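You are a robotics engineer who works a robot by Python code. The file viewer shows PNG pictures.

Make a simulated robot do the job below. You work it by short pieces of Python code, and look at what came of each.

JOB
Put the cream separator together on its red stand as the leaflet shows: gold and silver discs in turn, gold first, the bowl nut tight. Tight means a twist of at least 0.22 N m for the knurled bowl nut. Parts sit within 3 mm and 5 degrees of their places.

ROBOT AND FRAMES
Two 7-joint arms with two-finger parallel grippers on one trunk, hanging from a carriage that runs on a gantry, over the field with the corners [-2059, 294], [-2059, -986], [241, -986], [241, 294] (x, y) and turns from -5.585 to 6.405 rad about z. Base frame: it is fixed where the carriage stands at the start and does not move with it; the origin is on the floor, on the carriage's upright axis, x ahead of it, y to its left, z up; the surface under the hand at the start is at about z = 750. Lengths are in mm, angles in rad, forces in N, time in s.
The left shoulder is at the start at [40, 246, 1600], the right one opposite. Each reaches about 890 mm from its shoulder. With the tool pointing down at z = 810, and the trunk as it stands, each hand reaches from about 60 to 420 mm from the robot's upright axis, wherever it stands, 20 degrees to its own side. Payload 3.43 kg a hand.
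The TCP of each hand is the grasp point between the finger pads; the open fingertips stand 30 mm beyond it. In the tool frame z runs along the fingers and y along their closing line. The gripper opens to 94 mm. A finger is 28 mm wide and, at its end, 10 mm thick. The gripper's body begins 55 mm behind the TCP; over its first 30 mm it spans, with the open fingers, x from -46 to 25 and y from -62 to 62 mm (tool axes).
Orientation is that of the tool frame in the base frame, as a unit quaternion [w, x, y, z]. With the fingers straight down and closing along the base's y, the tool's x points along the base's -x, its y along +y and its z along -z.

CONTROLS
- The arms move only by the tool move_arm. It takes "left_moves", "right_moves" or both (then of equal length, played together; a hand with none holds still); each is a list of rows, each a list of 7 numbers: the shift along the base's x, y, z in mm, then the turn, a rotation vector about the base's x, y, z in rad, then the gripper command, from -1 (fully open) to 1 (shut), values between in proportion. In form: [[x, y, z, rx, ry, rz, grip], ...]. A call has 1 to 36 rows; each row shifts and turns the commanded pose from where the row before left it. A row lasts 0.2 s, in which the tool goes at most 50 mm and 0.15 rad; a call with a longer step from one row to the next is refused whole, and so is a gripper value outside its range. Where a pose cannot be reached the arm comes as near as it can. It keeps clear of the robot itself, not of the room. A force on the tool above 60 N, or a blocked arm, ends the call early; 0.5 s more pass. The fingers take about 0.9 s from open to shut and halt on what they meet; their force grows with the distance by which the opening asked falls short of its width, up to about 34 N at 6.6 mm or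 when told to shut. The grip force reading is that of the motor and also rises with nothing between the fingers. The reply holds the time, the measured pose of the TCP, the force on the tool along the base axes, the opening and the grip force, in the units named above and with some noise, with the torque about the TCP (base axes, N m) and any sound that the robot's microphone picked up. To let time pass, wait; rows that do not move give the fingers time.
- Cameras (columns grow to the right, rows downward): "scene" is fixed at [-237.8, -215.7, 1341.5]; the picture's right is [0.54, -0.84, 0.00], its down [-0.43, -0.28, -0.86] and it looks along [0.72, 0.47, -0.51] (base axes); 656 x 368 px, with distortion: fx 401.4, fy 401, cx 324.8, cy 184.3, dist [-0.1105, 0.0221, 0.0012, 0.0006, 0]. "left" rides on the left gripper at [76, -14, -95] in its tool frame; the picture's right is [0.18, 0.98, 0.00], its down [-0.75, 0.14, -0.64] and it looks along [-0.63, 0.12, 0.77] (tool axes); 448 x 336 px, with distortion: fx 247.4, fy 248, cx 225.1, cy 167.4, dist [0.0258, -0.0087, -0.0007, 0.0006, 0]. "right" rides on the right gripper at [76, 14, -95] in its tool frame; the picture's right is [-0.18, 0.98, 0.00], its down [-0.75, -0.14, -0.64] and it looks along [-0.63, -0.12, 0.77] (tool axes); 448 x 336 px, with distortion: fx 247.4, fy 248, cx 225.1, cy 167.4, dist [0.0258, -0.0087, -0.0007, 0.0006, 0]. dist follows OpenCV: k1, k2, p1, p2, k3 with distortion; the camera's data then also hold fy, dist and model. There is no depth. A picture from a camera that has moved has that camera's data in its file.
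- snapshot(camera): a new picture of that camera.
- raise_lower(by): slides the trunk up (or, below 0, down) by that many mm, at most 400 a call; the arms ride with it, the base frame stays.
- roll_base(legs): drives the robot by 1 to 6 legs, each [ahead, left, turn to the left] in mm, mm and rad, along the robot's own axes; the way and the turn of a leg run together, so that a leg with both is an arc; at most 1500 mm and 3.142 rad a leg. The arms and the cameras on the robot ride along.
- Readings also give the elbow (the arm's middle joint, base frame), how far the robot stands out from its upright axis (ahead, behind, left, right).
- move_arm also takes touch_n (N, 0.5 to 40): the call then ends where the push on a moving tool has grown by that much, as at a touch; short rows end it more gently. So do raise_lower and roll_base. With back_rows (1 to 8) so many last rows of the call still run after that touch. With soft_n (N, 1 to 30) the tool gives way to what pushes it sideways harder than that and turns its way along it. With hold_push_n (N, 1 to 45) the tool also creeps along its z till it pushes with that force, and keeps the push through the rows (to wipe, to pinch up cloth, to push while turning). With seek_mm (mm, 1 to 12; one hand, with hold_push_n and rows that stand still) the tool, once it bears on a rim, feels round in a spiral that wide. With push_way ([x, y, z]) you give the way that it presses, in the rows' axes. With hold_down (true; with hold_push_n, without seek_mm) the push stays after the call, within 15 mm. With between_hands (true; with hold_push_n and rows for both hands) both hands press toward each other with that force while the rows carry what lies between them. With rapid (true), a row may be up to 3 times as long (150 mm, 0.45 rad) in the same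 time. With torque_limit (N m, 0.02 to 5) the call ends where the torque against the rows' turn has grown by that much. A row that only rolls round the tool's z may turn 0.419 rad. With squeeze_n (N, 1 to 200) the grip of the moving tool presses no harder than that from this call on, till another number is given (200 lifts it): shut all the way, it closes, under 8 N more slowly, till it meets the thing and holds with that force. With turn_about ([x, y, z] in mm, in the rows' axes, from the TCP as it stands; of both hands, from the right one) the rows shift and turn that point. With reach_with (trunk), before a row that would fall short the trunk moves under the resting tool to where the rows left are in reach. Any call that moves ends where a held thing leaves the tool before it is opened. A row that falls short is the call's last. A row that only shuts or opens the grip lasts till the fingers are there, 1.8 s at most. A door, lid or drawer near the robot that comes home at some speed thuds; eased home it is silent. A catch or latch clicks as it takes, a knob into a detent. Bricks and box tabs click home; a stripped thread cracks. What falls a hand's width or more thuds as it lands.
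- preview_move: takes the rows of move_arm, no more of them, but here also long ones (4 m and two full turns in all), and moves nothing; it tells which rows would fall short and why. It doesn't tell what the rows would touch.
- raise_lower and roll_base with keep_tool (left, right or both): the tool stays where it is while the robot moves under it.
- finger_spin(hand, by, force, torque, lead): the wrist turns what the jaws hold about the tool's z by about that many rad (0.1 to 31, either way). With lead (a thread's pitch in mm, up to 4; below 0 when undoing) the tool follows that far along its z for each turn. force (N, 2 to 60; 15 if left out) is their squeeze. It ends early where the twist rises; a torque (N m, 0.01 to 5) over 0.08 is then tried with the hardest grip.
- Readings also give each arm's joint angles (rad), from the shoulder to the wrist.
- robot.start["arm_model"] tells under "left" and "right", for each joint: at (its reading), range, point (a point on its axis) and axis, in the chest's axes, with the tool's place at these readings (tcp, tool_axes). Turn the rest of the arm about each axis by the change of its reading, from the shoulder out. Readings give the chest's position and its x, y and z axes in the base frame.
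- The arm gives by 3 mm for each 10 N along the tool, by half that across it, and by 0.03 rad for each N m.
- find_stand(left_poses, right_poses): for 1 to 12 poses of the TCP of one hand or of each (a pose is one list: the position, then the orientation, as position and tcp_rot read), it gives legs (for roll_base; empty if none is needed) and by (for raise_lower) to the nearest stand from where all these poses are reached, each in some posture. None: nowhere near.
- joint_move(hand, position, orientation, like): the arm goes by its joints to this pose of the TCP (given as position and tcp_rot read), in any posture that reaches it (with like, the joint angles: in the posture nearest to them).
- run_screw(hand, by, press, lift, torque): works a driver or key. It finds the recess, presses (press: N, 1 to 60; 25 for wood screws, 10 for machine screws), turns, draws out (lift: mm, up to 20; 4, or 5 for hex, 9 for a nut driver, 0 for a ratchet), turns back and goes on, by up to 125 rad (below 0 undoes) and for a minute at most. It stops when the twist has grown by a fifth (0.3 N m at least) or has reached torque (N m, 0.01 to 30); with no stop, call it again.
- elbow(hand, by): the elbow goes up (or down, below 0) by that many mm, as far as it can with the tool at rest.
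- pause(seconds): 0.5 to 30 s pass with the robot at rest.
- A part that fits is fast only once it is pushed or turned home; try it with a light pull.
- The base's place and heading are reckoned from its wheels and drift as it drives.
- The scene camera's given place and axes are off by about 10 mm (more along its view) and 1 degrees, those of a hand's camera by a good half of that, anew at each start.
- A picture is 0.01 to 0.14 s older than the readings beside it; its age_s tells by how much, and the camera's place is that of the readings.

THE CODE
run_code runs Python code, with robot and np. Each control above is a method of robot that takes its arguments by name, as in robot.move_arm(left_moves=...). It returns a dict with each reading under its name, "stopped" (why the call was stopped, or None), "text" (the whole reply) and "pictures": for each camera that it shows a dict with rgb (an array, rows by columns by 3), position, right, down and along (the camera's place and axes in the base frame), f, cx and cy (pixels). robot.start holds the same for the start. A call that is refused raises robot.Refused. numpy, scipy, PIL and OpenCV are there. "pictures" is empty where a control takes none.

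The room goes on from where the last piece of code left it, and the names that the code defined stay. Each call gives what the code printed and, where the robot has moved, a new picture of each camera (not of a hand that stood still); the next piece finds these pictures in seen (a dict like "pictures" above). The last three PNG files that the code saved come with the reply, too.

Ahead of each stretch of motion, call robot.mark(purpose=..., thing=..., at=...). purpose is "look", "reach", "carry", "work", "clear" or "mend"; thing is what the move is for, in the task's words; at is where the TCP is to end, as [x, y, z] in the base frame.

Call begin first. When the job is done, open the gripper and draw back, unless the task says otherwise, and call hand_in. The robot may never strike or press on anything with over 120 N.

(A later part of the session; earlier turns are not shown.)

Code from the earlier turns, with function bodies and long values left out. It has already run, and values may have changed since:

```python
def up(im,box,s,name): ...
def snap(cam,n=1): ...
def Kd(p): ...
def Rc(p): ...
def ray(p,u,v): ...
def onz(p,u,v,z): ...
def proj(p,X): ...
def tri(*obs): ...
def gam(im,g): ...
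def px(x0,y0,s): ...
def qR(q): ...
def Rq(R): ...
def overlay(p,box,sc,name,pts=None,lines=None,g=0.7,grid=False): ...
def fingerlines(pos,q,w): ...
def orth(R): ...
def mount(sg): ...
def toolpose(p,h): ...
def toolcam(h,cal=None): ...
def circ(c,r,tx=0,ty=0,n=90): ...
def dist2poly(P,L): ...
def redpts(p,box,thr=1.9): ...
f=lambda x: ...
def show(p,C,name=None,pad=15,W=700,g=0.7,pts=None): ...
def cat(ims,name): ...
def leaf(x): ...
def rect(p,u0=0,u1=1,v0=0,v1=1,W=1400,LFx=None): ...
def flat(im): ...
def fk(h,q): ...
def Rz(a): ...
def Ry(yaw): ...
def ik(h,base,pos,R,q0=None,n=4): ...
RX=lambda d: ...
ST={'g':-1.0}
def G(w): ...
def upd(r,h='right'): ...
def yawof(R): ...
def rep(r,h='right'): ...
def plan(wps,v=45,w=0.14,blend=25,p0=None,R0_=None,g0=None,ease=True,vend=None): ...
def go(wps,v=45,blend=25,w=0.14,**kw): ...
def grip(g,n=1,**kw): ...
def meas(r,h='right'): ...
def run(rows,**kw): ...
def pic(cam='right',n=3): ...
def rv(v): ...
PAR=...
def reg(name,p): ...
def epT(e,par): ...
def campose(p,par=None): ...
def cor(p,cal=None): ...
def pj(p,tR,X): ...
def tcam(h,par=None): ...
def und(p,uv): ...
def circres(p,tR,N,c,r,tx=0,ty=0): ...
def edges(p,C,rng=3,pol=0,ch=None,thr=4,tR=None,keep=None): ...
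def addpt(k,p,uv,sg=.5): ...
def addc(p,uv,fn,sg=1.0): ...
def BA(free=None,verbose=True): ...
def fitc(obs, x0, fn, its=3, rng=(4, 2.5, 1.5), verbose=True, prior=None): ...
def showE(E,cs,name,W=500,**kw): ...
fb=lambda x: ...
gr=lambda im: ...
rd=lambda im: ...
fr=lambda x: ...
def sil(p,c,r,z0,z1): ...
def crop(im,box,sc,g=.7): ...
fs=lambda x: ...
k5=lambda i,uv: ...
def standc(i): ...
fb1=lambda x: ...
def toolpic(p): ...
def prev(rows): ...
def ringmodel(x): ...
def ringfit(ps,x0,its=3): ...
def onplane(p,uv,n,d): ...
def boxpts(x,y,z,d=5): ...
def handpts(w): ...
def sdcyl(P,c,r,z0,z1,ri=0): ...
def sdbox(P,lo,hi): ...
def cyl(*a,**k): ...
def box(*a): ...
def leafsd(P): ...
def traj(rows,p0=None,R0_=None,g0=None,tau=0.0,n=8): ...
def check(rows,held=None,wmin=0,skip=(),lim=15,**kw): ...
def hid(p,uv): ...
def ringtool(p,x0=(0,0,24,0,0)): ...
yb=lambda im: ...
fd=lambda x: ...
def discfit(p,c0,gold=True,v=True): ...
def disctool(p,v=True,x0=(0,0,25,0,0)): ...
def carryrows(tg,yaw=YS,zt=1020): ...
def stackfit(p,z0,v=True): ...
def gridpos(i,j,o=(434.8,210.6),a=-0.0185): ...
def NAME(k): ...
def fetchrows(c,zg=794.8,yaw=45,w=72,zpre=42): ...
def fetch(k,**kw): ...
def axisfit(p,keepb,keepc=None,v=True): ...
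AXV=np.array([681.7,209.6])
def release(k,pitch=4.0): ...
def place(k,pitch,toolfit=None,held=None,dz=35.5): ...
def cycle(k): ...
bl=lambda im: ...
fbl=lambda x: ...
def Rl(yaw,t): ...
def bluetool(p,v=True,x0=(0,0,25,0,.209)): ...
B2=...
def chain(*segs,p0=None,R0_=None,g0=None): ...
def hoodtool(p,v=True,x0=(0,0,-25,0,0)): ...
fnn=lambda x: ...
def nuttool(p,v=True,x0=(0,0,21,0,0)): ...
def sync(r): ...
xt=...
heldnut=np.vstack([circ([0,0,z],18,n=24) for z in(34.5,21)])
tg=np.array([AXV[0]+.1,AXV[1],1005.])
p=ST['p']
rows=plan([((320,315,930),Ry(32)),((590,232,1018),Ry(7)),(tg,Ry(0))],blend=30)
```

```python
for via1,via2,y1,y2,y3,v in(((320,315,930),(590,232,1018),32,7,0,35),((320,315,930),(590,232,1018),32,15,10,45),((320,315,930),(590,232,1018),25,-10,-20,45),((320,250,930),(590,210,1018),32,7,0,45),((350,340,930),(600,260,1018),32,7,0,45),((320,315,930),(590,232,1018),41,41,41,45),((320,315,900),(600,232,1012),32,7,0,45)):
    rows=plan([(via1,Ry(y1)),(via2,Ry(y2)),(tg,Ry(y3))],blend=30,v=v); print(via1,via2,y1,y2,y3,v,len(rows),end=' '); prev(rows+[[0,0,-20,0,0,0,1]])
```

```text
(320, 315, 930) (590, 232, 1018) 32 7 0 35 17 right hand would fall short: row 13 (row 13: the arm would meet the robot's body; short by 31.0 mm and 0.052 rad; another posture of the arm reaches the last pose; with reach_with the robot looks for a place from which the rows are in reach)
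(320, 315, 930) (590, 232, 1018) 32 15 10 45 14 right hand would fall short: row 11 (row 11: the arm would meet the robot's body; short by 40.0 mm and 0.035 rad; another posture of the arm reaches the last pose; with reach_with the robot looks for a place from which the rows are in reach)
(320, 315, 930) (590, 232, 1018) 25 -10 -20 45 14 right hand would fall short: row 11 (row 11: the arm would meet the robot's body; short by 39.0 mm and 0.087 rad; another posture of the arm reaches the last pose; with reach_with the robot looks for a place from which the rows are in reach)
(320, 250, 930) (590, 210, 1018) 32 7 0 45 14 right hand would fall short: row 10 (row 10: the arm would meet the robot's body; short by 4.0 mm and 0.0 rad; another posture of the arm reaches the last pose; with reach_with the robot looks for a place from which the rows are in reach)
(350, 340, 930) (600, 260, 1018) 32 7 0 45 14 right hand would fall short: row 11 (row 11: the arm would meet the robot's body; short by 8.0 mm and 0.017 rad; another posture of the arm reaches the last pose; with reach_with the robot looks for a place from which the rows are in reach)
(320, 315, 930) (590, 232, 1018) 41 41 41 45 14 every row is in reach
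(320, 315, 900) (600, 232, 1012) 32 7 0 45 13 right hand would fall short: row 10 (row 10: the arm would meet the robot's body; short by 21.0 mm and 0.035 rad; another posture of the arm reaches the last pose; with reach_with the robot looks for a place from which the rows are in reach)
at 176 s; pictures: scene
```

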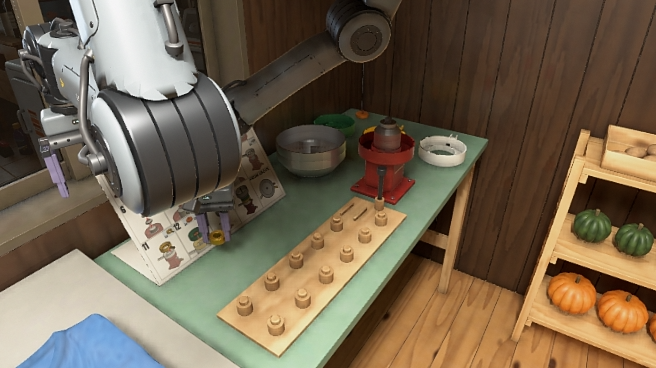

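```python
YN=45
tg=np.array([*AXV,1005.])-np.r_[(Ry(YN)@xt[:3])[:2],0]
rows=plan([((320,315,930),Ry(42)),((590,232,1018),Ry(44)),(tg,Ry(YN))],blend=30,v=42)
if prev(rows+[[0,0,-20,0,0,0,1]]) and check(rows,held=heldnut,wmin=34,skip=('table',),lim=14)>4:
    r=run(rows); N4=reg('N4',pic()); x2,E,fn=nuttool(N4,x0=xt)
    fh2=lambda x:[(x,21.07),(x-[0,0,23.5],34.9),(x-[0,0,55],PAR['stand'][3]),(x-[0,0,65.5],PAR['bb'][3])]
    xa,E2=fitc([(N4,0,dict(keep=lambda i,uv:uv[1]<105)),(N4,1,dict(keep=lambda i,uv:uv[1]<100)),(N4,2,dict(keep=lambda i,uv:uv[1]<110,pol=-1,ch=rd)),(N4,3,dict(keep=lambda i,uv:uv[1]<55,pol=1,ch=rd))],[681.6,209.7,948.7],fh2,rng=(3,2,1.5),prior=[4,4,1])
    cat([show(toolpic(N4),[circ(*c) for c in fn(x2)],W=500,pts=np.vstack([e[2] for e in E]),g=.6),show(N4,[circ(*c) for c in fh2(xa)],W=900,pts=np.vstack([e[2] for e in E2]),g=.6)],'a.png')
    print('nut',ST['p']+ST['R']@x2[:3],np.round(ST['R']@rv([x2[3],x2[4],0])[:,2],3).tolist())
```

```text
every row is in reach
    ('held', 'spindle') (6.2, 16, [674.0, 212.0, 1006.0])
    ('finger', 'spindle') (10.7, 16, [676.0, 211.0, 1006.0])
t 180.2 stop None tcp [ 681.6  210.2 1004.6] read [681.5, 210.9, 1003.8] yaw 45.0 zax [0.001, 0.001, -1.0] F [0.3, -0.2, -1.2] T [-0.02, -0.06, -0.01] w 34.5 gf 19.7 q [0.33, 1.16, -0.9, 1.76, -1.1, -0.48, 2.31] chest 1534.2
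  >> ["right joints allow a turn about the tool's z of: [0.698, -5.411]", 'stops so far: 1, the hardest at 72 N']
  err [-0.8  1.4 -1.3] [0.0026, -0.0017, -0.0021]
[0.918, -0.007, 20.366, -0.001, 0.027] n [58, 72, 28] mad 0.24
[680.896, 209.205, 948.538] n [34, 40, 26, 29] mad 0.33
nut [680.9 209.5 984.2] [-0.019, -0.017, -1.0]
at 180 s; pictures: scene, right, a.png
```

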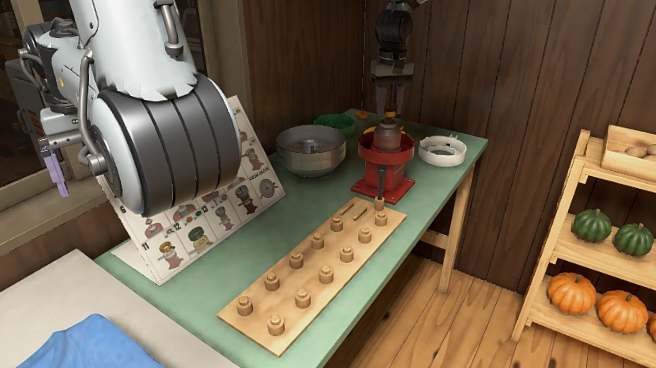

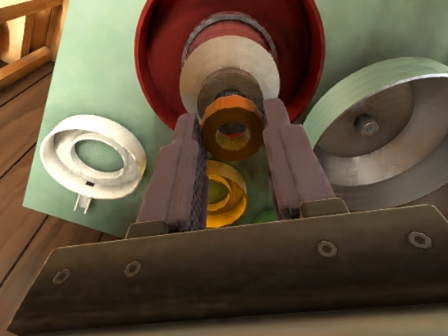

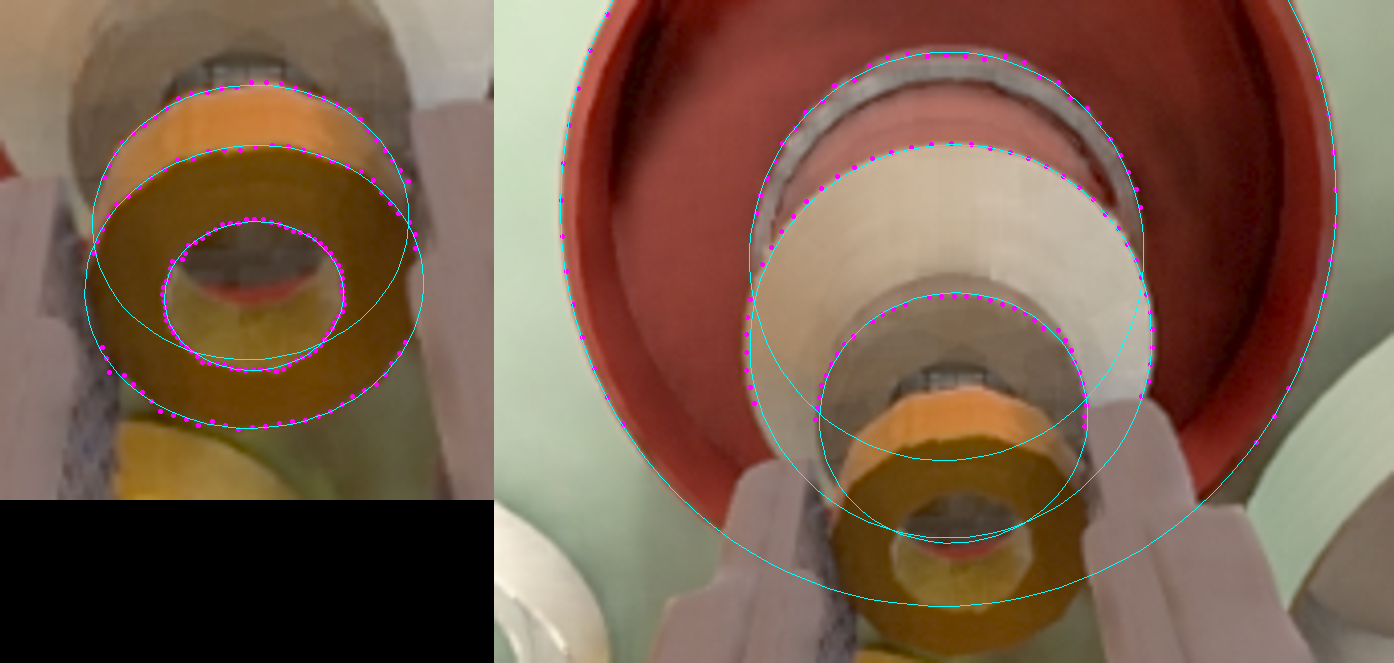

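```python
rows=[[-.6/8,-.8/8,-4.5/8,0,0,.4,1.0]]*8
if prev(rows+[[0,0,-15,0,0,0,1]]):
    r=run(rows); N5=reg('N5',pic()); x2,E,fn=nuttool(N5,x0=xt)
    xa,E2=fitc([(N5,0,dict(keep=lambda i,uv:uv[1]<105)),(N5,1,dict(keep=lambda i,uv:uv[1]<100)),(N5,2,dict(keep=lambda i,uv:uv[1]<110,pol=-1,ch=rd)),(N5,3,dict(keep=lambda i,uv:uv[1]<55,pol=1,ch=rd))],[681.3,209.5,948.7],fh2,rng=(3,2,1.5),prior=[4,4,1])
    cat([show(toolpic(N5),[circ(*c) for c in fn(x2)],W=500,pts=np.vstack([e[2] for e in E]),g=.6),show(N5,[circ(*c) for c in fh2(xa)],W=900,pts=np.vstack([e[2] for e in E2]),g=.6)],'a.png')
    print('nut',ST['p']+ST['R']@x2[:3],np.round(ST['R']@rv([x2[3],x2[4],0])[:,2],3).tolist())
```

```text
every row is in reach
t 182.2 stop None tcp [ 681.3  209.2 1000.1] read [682.3, 208.7, 1000.7] yaw -131.8 zax [0.002, -0.002, -1.0] F [0.4, 0.0, -0.2] T [0.0, 0.0, 0.03] w 34.5 gf 19.7 q [0.55, 1.19, -1.21, 1.77, -1.01, -0.44, -0.84] chest 1534.1
  >> ["right joints allow a turn about the tool's z of: [4.014, -2.269]", 'stops so far: 1, the hardest at 72 N']
  err [ 1.  -0.5 -0.2] [-0.0013, -0.0059, -0.0041]
[0.978, 0.049, 20.347, -0.01, 0.021] n [56, 69, 27] mad 0.38
[679.742, 209.153, 947.063] n [29, 22, 24, 26] mad 0.32
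nut [682.  209.9 979.7] [0.024, 0.008, -1.0]
at 182 s; pictures: scene, right, a.png
```

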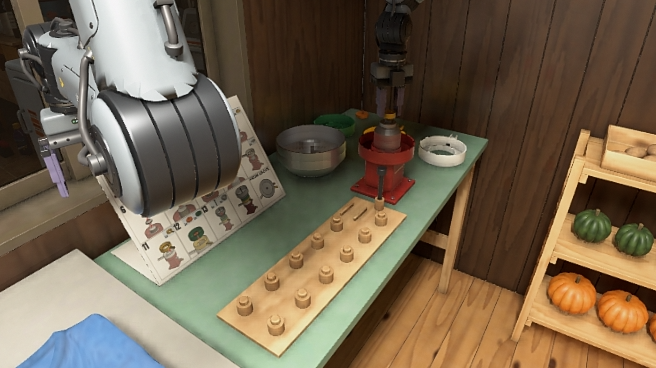

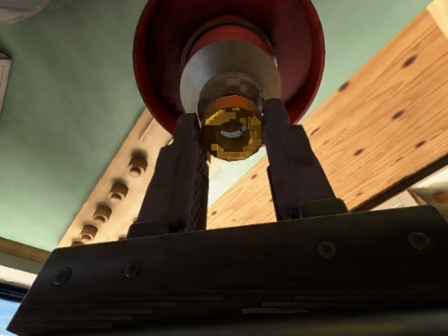

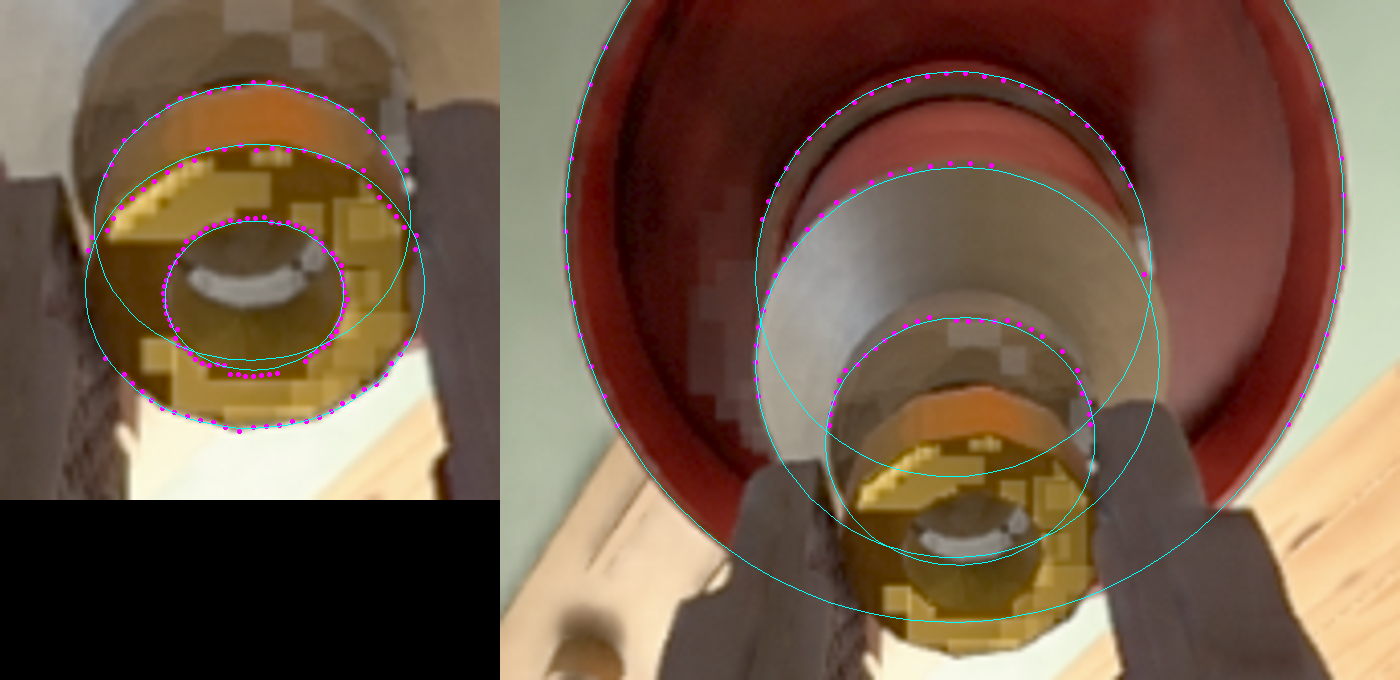

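```python
r=run([[-1.4,-.1,-1,0,0,0,1]]+[[0,0,-2,0,0,0,1]]*9,touch_n=4)
N6=reg('N6',pic()); x2,E,fn=nuttool(N6,x0=x2); print('nut',ST['p']+ST['R']@x2[:3]); up(gam(N6['rgb'],.55),(160,40,310,180),7,'b.png')
```

```text
t 184.2 stop stopped in row 8 (right hand): the force on the tool changed by as much as was asked; the commanded pose now lies on the row's line, as far along as the tool got tcp [680.1 209.9 989.7] read [679.7, 209.5, 990.3] yaw -131.5 zax [0.006, -0.001, -1.0] F [0.3, -0.1, -0.1] T [0.01, 0.0, -0.02] w 34.5 gf 19.2 q [0.54, 1.18, -1.22, 1.74, -0.99, -0.44, -0.86] chest 1534.1
  >> ["right joints allow a turn about the tool's z of: [4.014, -2.269]", 'stops so far: 1, the hardest at 72 N', "stopped in row 8 (right hand): the force on the tool changed by as much as was asked; the commanded pose now lies on the row's line, as far along as the tool got"]
  err [0.2 0.8 8.6] [0.0007, -0.0046, 0.0048]
[1.212, -0.003, 19.332, -0.01, 0.047] n [56, 72, 27] mad 0.46
nut [681.  210.8 970.3]
at 184 s; pictures: scene, right, b.png
```

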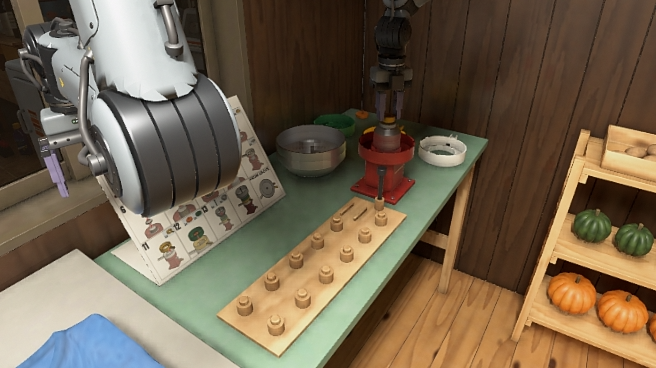

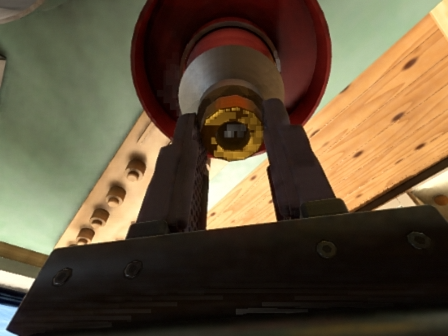

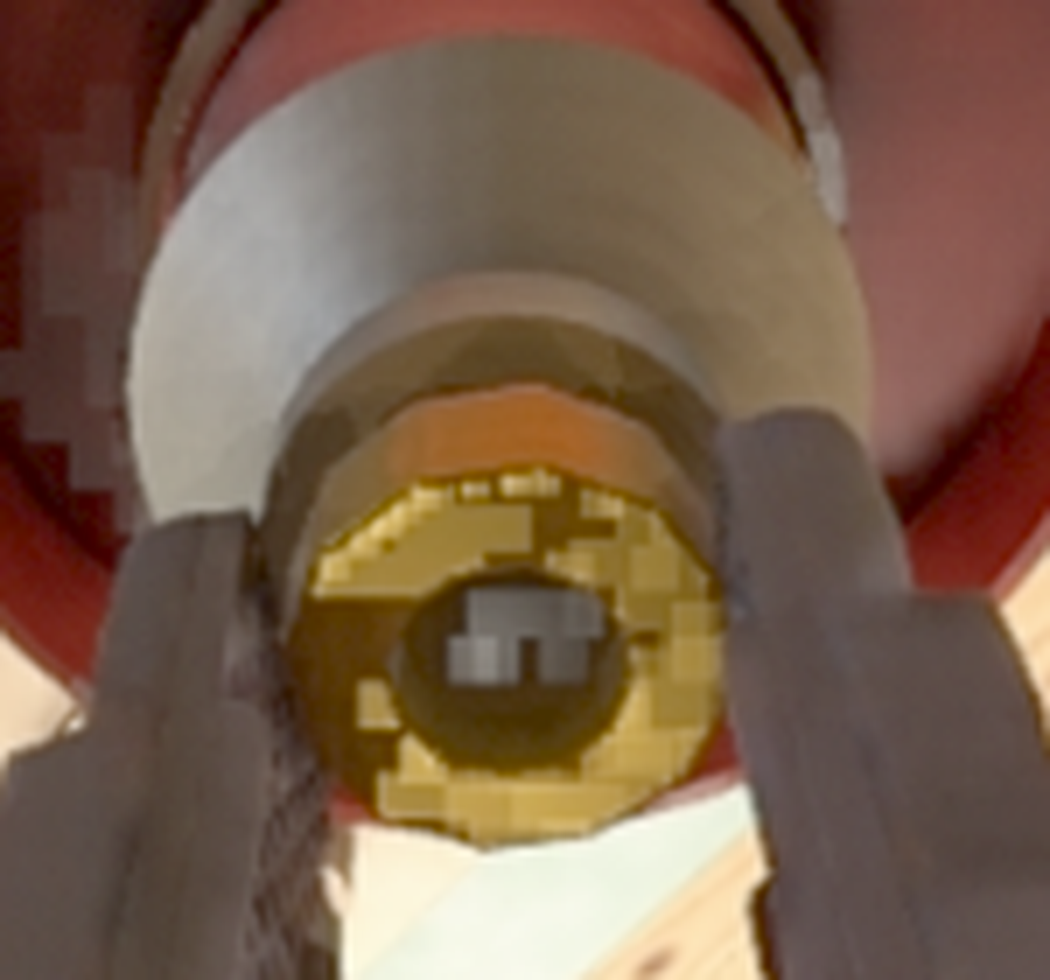

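```python
robot.mark(purpose='work',thing='bowl nut',at=[680.5,209.7,983.])
rows=[[0,0,0,0,0,-.4,1.0]]*9
if prev(rows):
    r=run(rows,hold_push_n=4,torque_limit=0.2); print(r['text'].split('chest axes')[1])
    N7=reg('N7',pic()); x2,E,fn=nuttool(N7,x0=xt); print('nut',ST['p']+ST['R']@x2[:3]); up(gam(N7['rgb'],.55),(160,40,310,180),7,'b.png')
```

```text
every row is in reach
t 186.9 stop None tcp [679.3 209.4 988.5] read [679.4, 209.1, 988.4] yaw 21.7 zax [0.001, 0.002, -1.0] F [2.3, -0.6, 2.2] T [-0.09, -0.14, 0.01] w 34.5 gf 19.4 q [0.17, 1.07, -0.7, 1.72, -1.14, -0.56, 2.62] chest 1534.2
  >> ["right joints allow a turn about the tool's z of: [0.524, -5.76]", 'stops so far: 1, the hardest at 72 N']
  err [-0.8 -0.4 -1.1] [-0.0014, -0.0068, -0.0082]
: [[0.3707, 0.9287, 0.0], [-0.9287, 0.3707, -0.0005], [-0.0005, 0.0001, 1.0]]
stops so far: 1, the hardest at 72 N
[0.677, -0.074, 20.854, -0.01, 0.02] n [56, 54, 27] mad 0.25
nut [678.7 209.2 967.7]
at 187 s; pictures: scene, right, b.png
```

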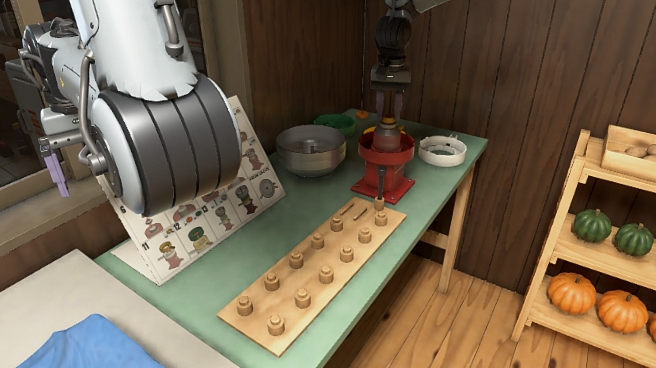

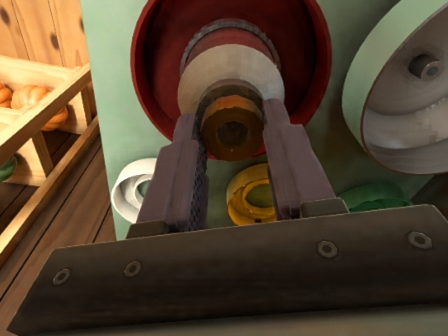

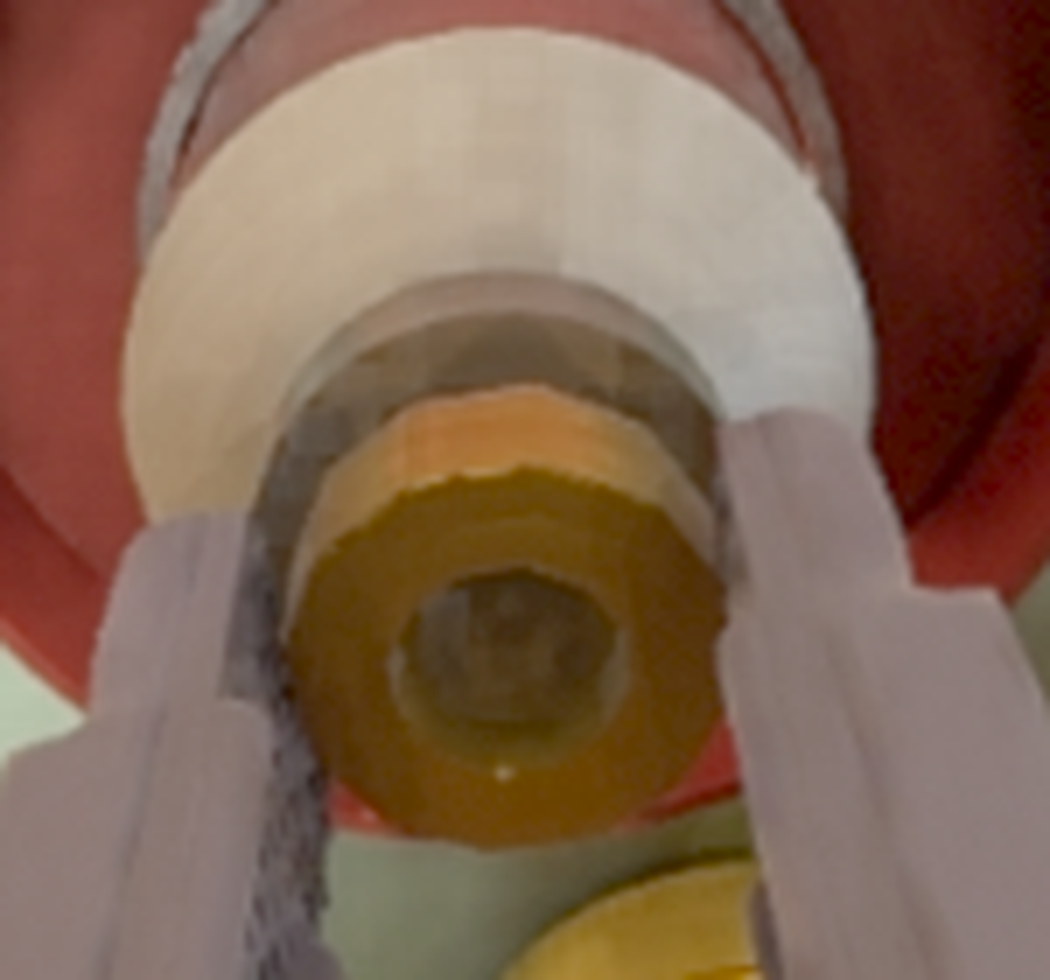

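```python
def hoodfit(p,v=True):
    return fitc([(p,0,dict(keep=lambda i,uv:uv[1]<112)),(p,1,dict(keep=lambda i,uv:uv[1]<105)),(p,2,dict(keep=lambda i,uv:uv[1]<110,pol=-1,ch=rd)),(p,3,dict(keep=lambda i,uv:uv[1]<55,pol=1,ch=rd))],[*ST['p'][:2],948.7],fh2,rng=(3.5,2,1.5),prior=[4,4,2],verbose=v)
for p in(N6,N7):
    xa,E2=hoodfit(p); print('hood top in tool',(xa-p['tp'])@p['tR'])
r=run([[1.1,0.1,0,0,0,0,1.0]])
r=sync(robot.finger_spin(hand='right',by=6.3,force=15,torque=0.3,lead=2.0)); print(r['text'].split('chest axes')[1])
N8=reg('N8',pic()); x2,E,fn=nuttool(N8,x0=xt); xa,E2=hoodfit(N8); print('nut',ST['p']+ST['R']@x2[:3],'tool',x2,'hood in tool',(xa-ST['p'])@ST['R']); up(gam(N8['rgb'],.55),(160,40,310,180),7,'b.png')
```

```text
[680.051, 209.29, 948.227] n [27, 37, 25, 26] mad 0.39
hood top in tool [-0.6  0.2 41.4]
[678.921, 209.222, 948.996] n [28, 38, 22, 26] mad 0.28
hood top in tool [ 0.5 -0.1 39.5]
t 187.2 stop None tcp [679.9 209.6 988.4] read [679.7, 209.1, 988.3] yaw 21.8 zax [0.0, 0.002, -1.0] F [1.8, -0.5, 2.6] T [-0.15, -0.09, 0.03] w 34.5 gf 19.5 q [0.17, 1.08, -0.7, 1.71, -1.14, -0.55, 2.62] chest 1534.2
  >> ["right joints allow a turn about the tool's z of: [0.524, -5.76]", 'stops so far: 1, the hardest at 72 N']
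  err [-1.5  0.1 -0.4] [-0.0012, 0.0031, 0.0017]
t 214.0 stop None tcp [680.9 210.  985.8] read [681.4, 210.0, 985.4] yaw 20.3 zax [0.002, -0.0, -1.0] F [-0.4, -0.1, -0.1] T [0.03, 0.0, -0.02] w 52.4 gf 0.1 q [0.06, 0.99, -0.5, 1.69, -1.22, -0.63, 2.58] chest 1534.3
  >> ['stops so far: 1, the hardest at 72 N', 'fingers rolled: 6.301', 'strokes: 3']
: [[0.3706, 0.9288, 0.0], [-0.9288, 0.3706, 0.0], [0.0, 0.0, 1.0]]
stops so far: 1, the hardest at 72 N
fingers rolled: 6.301
strokes: 3
[0.385, 0.009, 21.043, -0.008, 0.018] n [54, 57, 27] mad 0.26
[680.65, 209.749, 947.724] n [30, 35, 24, 26] mad 0.37
nut [680.6 209.9 964.7] tool [ 0.4  0.  21.  -0.   0. ] hood in tool [ 0.4 -0.1 38. ]
at 214 s; pictures: scene, right, b.png
```

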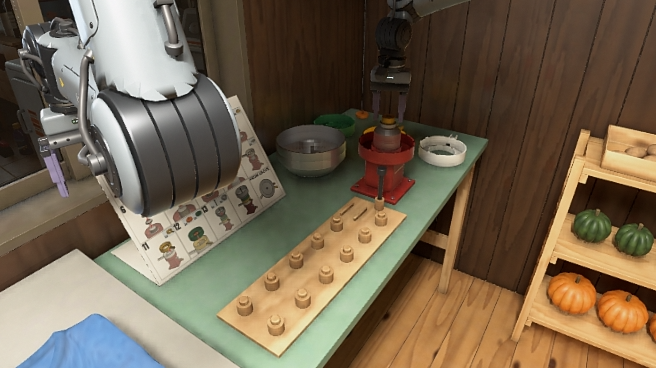

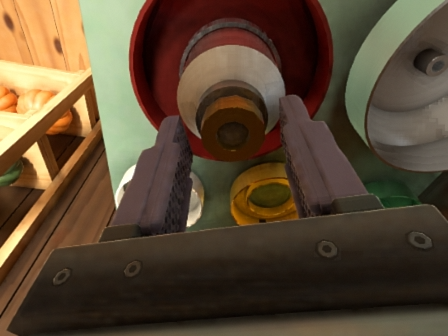

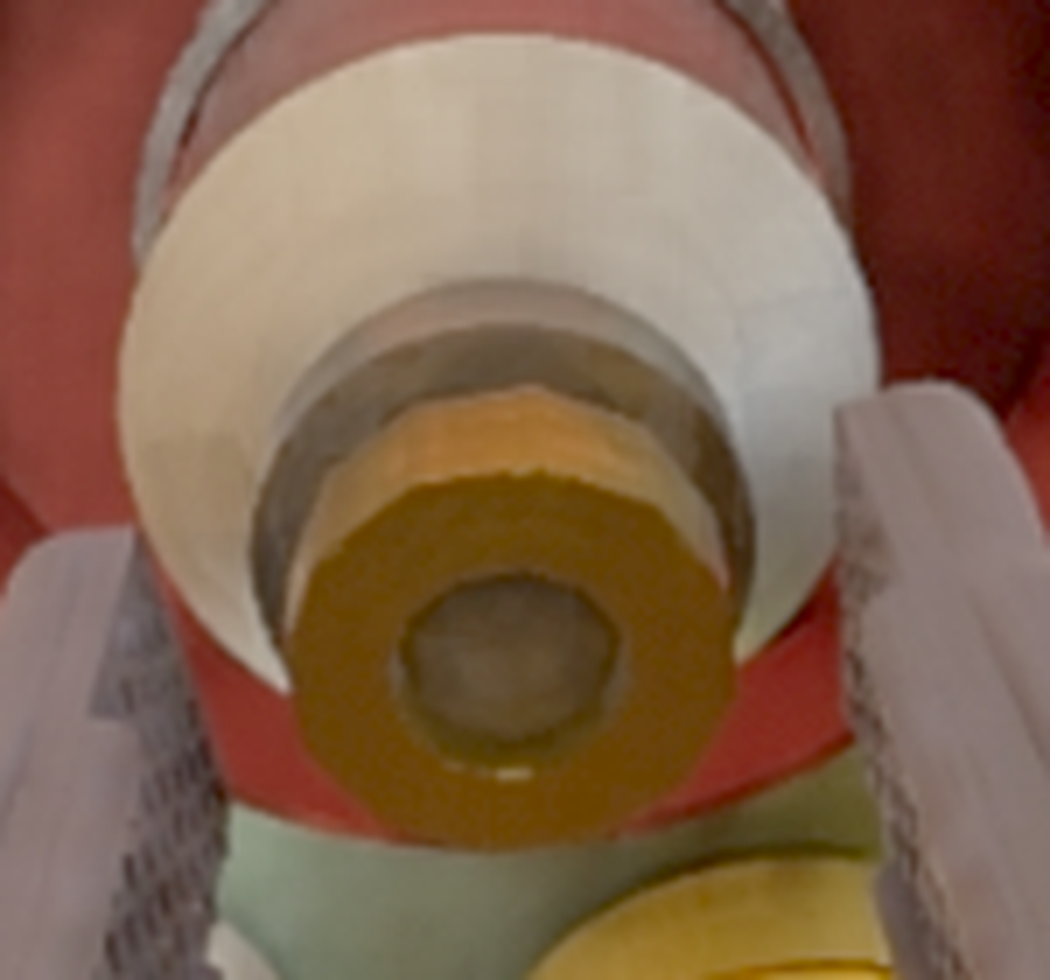

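```python
def stroke(ang=5.236,n=13):
    back=[[0,0,0,0,0,ang/n,G(50)]]*n
    fwd=[[0,0,-2*ang/(2*np.pi)/n,0,0,-ang/n,1.0]]*n
    if not prev(back+fwd): return None
    r=run(back+[[0,0,0,0,0,0,1.0]],squeeze_n=9)
    r=run(fwd,torque_limit=0.12)
    return r
r=stroke()
if r is not None:
    N9=reg('N9',pic()); x2,E,fn=nuttool(N9,x0=xt); xa,E2=hoodfit(N9); print('tool',x2,'hood in tool',(xa-ST['p'])@ST['R']); up(gam(N9['rgb'],.55),(160,40,310,180),7,'b.png')
```

```text
every row is in reach
t 218.9 stop None tcp [680.7 210.1 985.7] read [680.5, 209.9, 985.9] yaw -39.6 zax [0.0, -0.001, -1.0] F [0.9, 0.8, -0.4] T [0.05, -0.01, 0.0] w 34.6 gf 8.2 q [0.53, 1.17, -1.21, 1.73, -0.98, -0.44, -2.48] chest 1534.3
  >> ["right joints allow a turn about the tool's z of: [5.76, -0.524]", 'stops so far: 1, the hardest at 72 N']
  err [-0.8  0.4 -0.3] [0.0032, 0.0011, 0.0015]
t 221.9 stop None tcp [680.4 210.  984.4] read [680.4, 209.3, 984.8] yaw 20.4 zax [-0.0, -0.003, -1.0] F [-1.5, -0.6, -0.6] T [-0.01, 0.05, -0.01] w 34.6 gf 8.1 q [0.06, 0.98, -0.48, 1.68, -1.23, -0.63, 2.57] chest 1534.3
  >> ["right joints allow a turn about the tool's z of: [0.524, -5.76]", 'stops so far: 1, the hardest at 72 N']
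  err [-1.1 -0.3  1.3] [-0.007, 0.0024, 0.0009]
[-0.204, -0.064, 21.812, -0.012, 0.022] n [53, 52, 27] mad 0.25
[680.453, 209.781, 948.016] n [28, 37, 24, 25] mad 0.37
tool [-0.2 -0.1 21.8 -0.   0. ] hood in tool [-0.  -0.2 36.4]
at 222 s; pictures: scene, right, b.png
```

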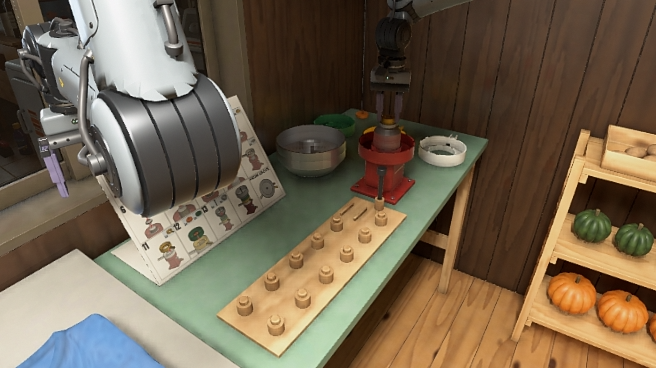

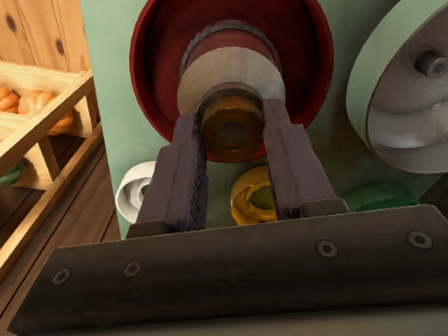

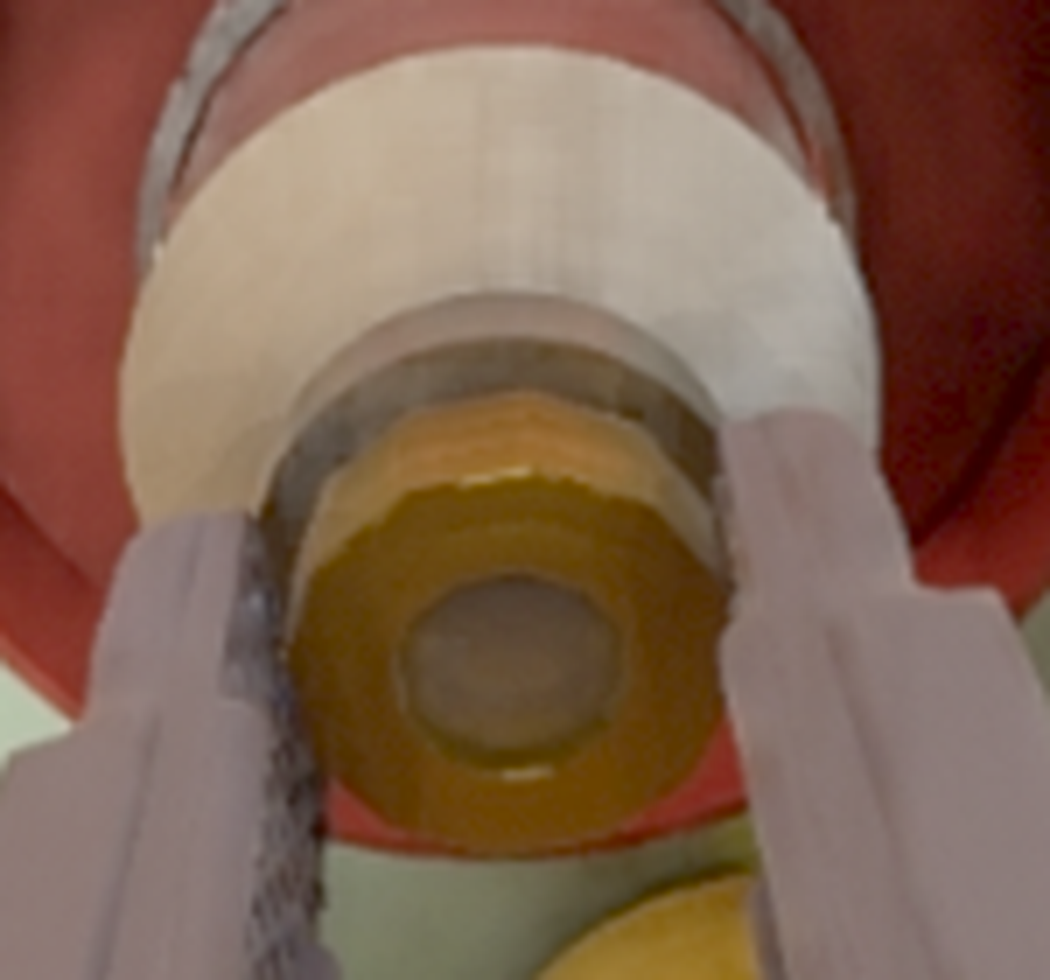

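```python
def stroke(ang=5.236,n=13):
    back=[[0,0,0,0,0,0,G(48)]]+[[0,0,0,0,0,ang/n,G(48)]]*n
    fwd=[[0,0,-2*ang/(2*np.pi)/n,0,0,-ang/n,1.0]]*n
    if not prev(back+fwd): return None
    r=run(back+[[0,0,0,0,0,0,1.0]],squeeze_n=9)
    return run(fwd,torque_limit=0.12)
r=stroke()
if r is not None:
    N10=reg('N10',pic()); x2,E,fn=nuttool(N10,x0=xt); xa,E2=hoodfit(N10); print('tool',x2,'hood in tool',(xa-ST['p'])@ST['R']); up(gam(N10['rgb'],.55),(160,40,310,180),7,'b.png')
```

```text
every row is in reach
t 227.7 stop None tcp [680.3 210.1 984.6] read [680.3, 209.8, 985.1] yaw -39.5 zax [-0.003, -0.001, -1.0] F [-1.0, -0.8, 3.6] T [-0.01, 0.02, -0.01] w 34.6 gf 7.1 q [0.53, 1.17, -1.2, 1.72, -0.99, -0.43, -2.48] chest 1534.3
  >> ["right joints allow a turn about the tool's z of: [5.76, -0.524]", 'stops so far: 1, the hardest at 72 N']
  err [-0.3  0.2  0.8] [0.0, -0.0002, 0.0035]
t 230.3 stop stopped in row 11 (right hand): the torque grew by the amount asked; the commanded pose is now the measured one tcp [681.  208.5 984. ] read [680.9, 207.6, 984.4] yaw 102.0 zax [0.001, -0.002, -1.0] F [0.0, 0.4, -0.6] T [0.01, 0.06, -0.01] w 35.2 gf 9.2 q [0.18, 1.07, -0.72, 1.7, -1.13, -0.55, 1.22] chest 1534.3
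  >> ["right joints allow a turn about the tool's z of: [1.92, -4.363]", 'stops so far: 1, the hardest at 72 N', 'stopped in row 11 (right hand): the torque grew by the amount asked; the commanded pose is now the measured one']
  err [ 0.8 -1.6  1.1] [0.0004, 0.002, 1.4225]
[0.088, 0.03, 21.691, -0.013, 0.006] n [57, 72, 27] mad 0.18
[680.91, 208.152, 948.811] n [28, 35, 23, 25] mad 0.35
tool [ 0.1  0.  21.7 -0.   0. ] hood in tool [ 0.2  0.2 35.2]
at 230 s; pictures: scene, right, b.png
```

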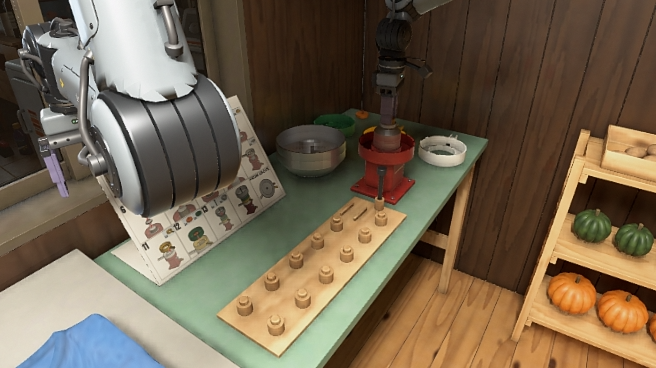

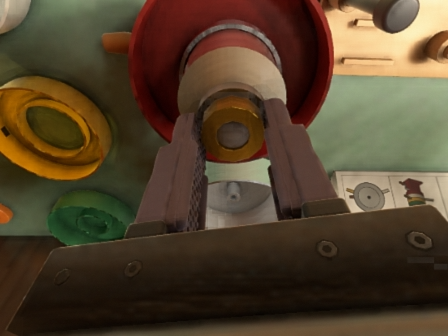

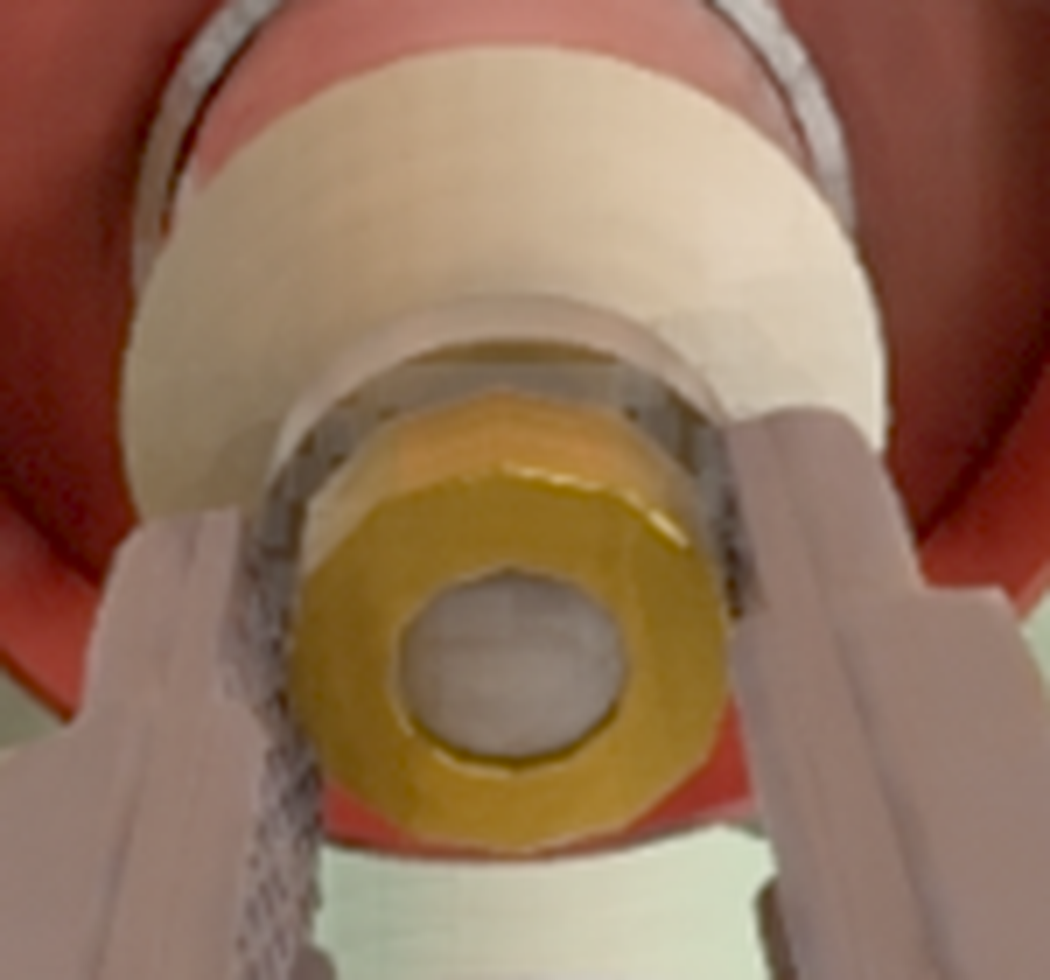

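```python
r=run([[0,0,0,0,0,0,1.0]]*3,squeeze_n=200)
y0=yawof(ST['R'])
r=run([[0,0,-.01,0,0,-.03,1.0]]*30,torque_limit=0.33); print(y0-yawof(ST['R']))
N11=reg('N11',pic()); x2,E,fn=nuttool(N11,x0=xt); xa,E2=hoodfit(N11); print('tool',x2,'hood in tool',(xa-ST['p'])@ST['R']); up(gam(N11['rgb'],.55),(160,40,310,180),7,'b.png')
```

```text
t 231.1 stop None tcp [681.  208.5 984. ] read [680.9, 207.6, 984.4] yaw 102.0 zax [0.001, -0.002, -1.0] F [-0.2, -0.4, 0.4] T [-0.01, -0.01, -0.04] w 35.0 gf 32.5 q [0.18, 1.07, -0.72, 1.7, -1.13, -0.55, 1.22] chest 1534.3
  >> ["right joints allow a turn about the tool's z of: [1.92, -4.363]", 'stops so far: 1, the hardest at 72 N']
  err [-0. -0. -0.] [-0.0, 0.0001, -0.0]
t 236.7 stop stopped in row 18 (right hand): the torque grew by the amount asked; the commanded pose is now the measured one tcp [680.1 208.3 984. ] read [680.8, 207.6, 984.3] yaw 74.4 zax [-0.0, -0.002, -1.0] F [0.6, 0.0, -0.4] T [0.0, 0.01, 0.01] w 35.0 gf 32.6 q [0.13, 1.04, -0.64, 1.7, -1.16, -0.58, 1.68] chest 1534.3
  >> ["right joints allow a turn about the tool's z of: [1.571, -4.887]", 'stops so far: 1, the hardest at 72 N', 'stopped in row 18 (right hand): the torque grew by the amount asked; the commanded pose is now the measured one']
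  err [-0.9 -0.2  0.3] [-0.0001, 0.0006, 0.4184]
27.594506430484117
[0.14, -0.06, 21.75, -0.013, 0.012] n [57, 71, 27] mad 0.28
[679.927, 208.135, 948.33] n [27, 36, 23, 25] mad 0.43
tool [ 0.1 -0.1 21.7 -0.   0. ] hood in tool [ 0.1  0.2 35.7]
at 237 s; pictures: scene, right, b.png
```

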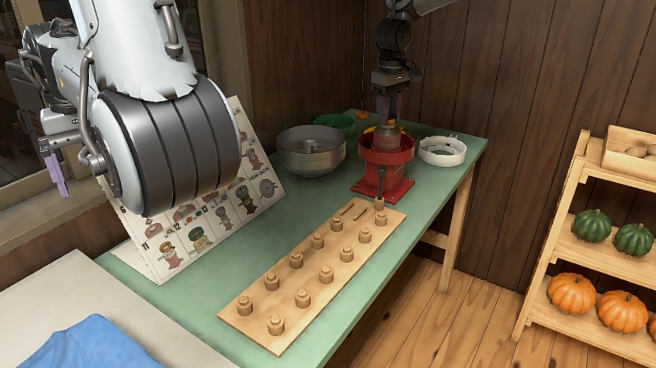

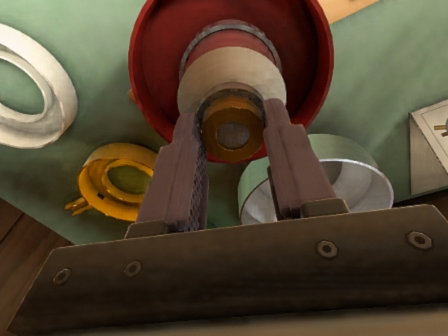

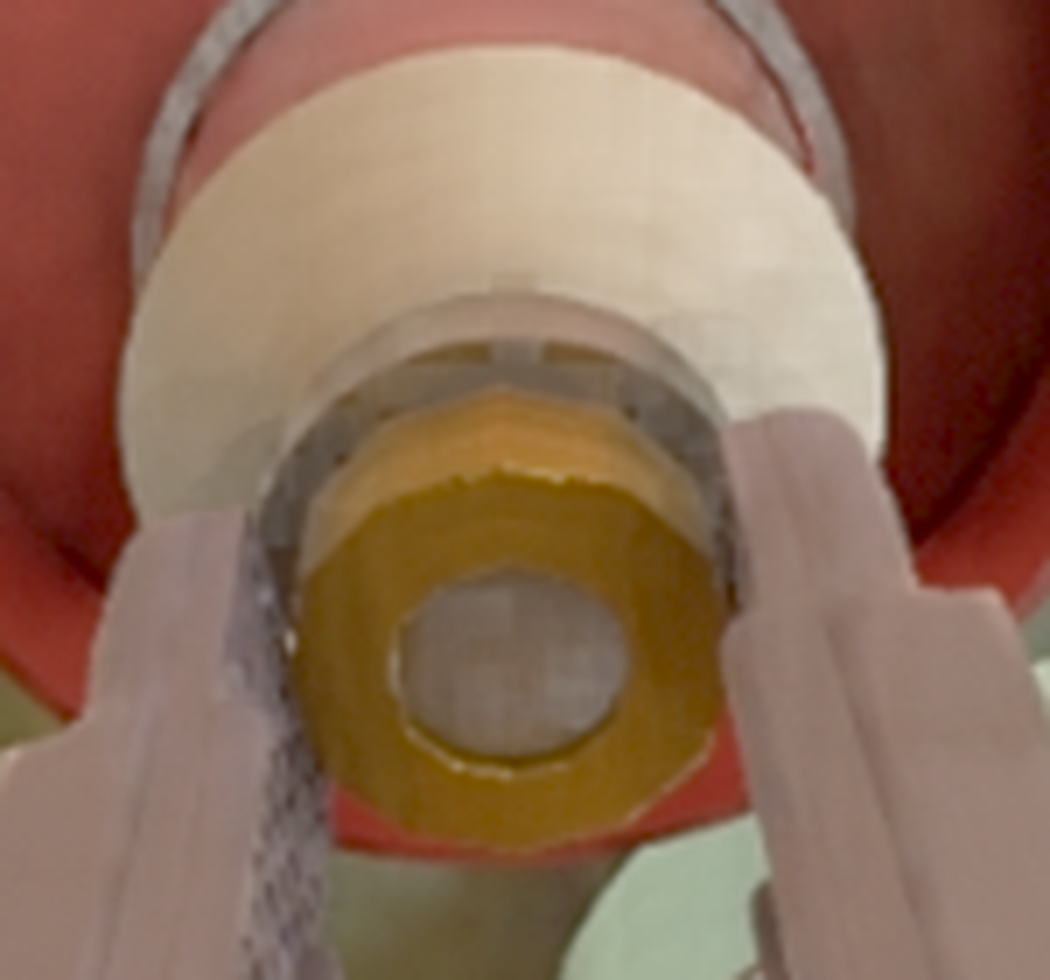

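```python
cat([crop(N4['rgb'],(30,105,160,225),6,.9),crop(N11['rgb'],(0,10,100,160),4.8,.9)],'a.png')
cat([crop(N10['rgb'],(0,65,130,245),4.5,.7),crop(N11['rgb'],(55,135,170,235),7,.7)],'b.png')
cat([crop(B2['rgb'],(330,0,448,200),4.5,.6),crop(N4['rgb'],(295,45,448,215),5.3,.7)],'c.png')
```

```text
at 237 s; pictures: a.png, b.png, c.png
```

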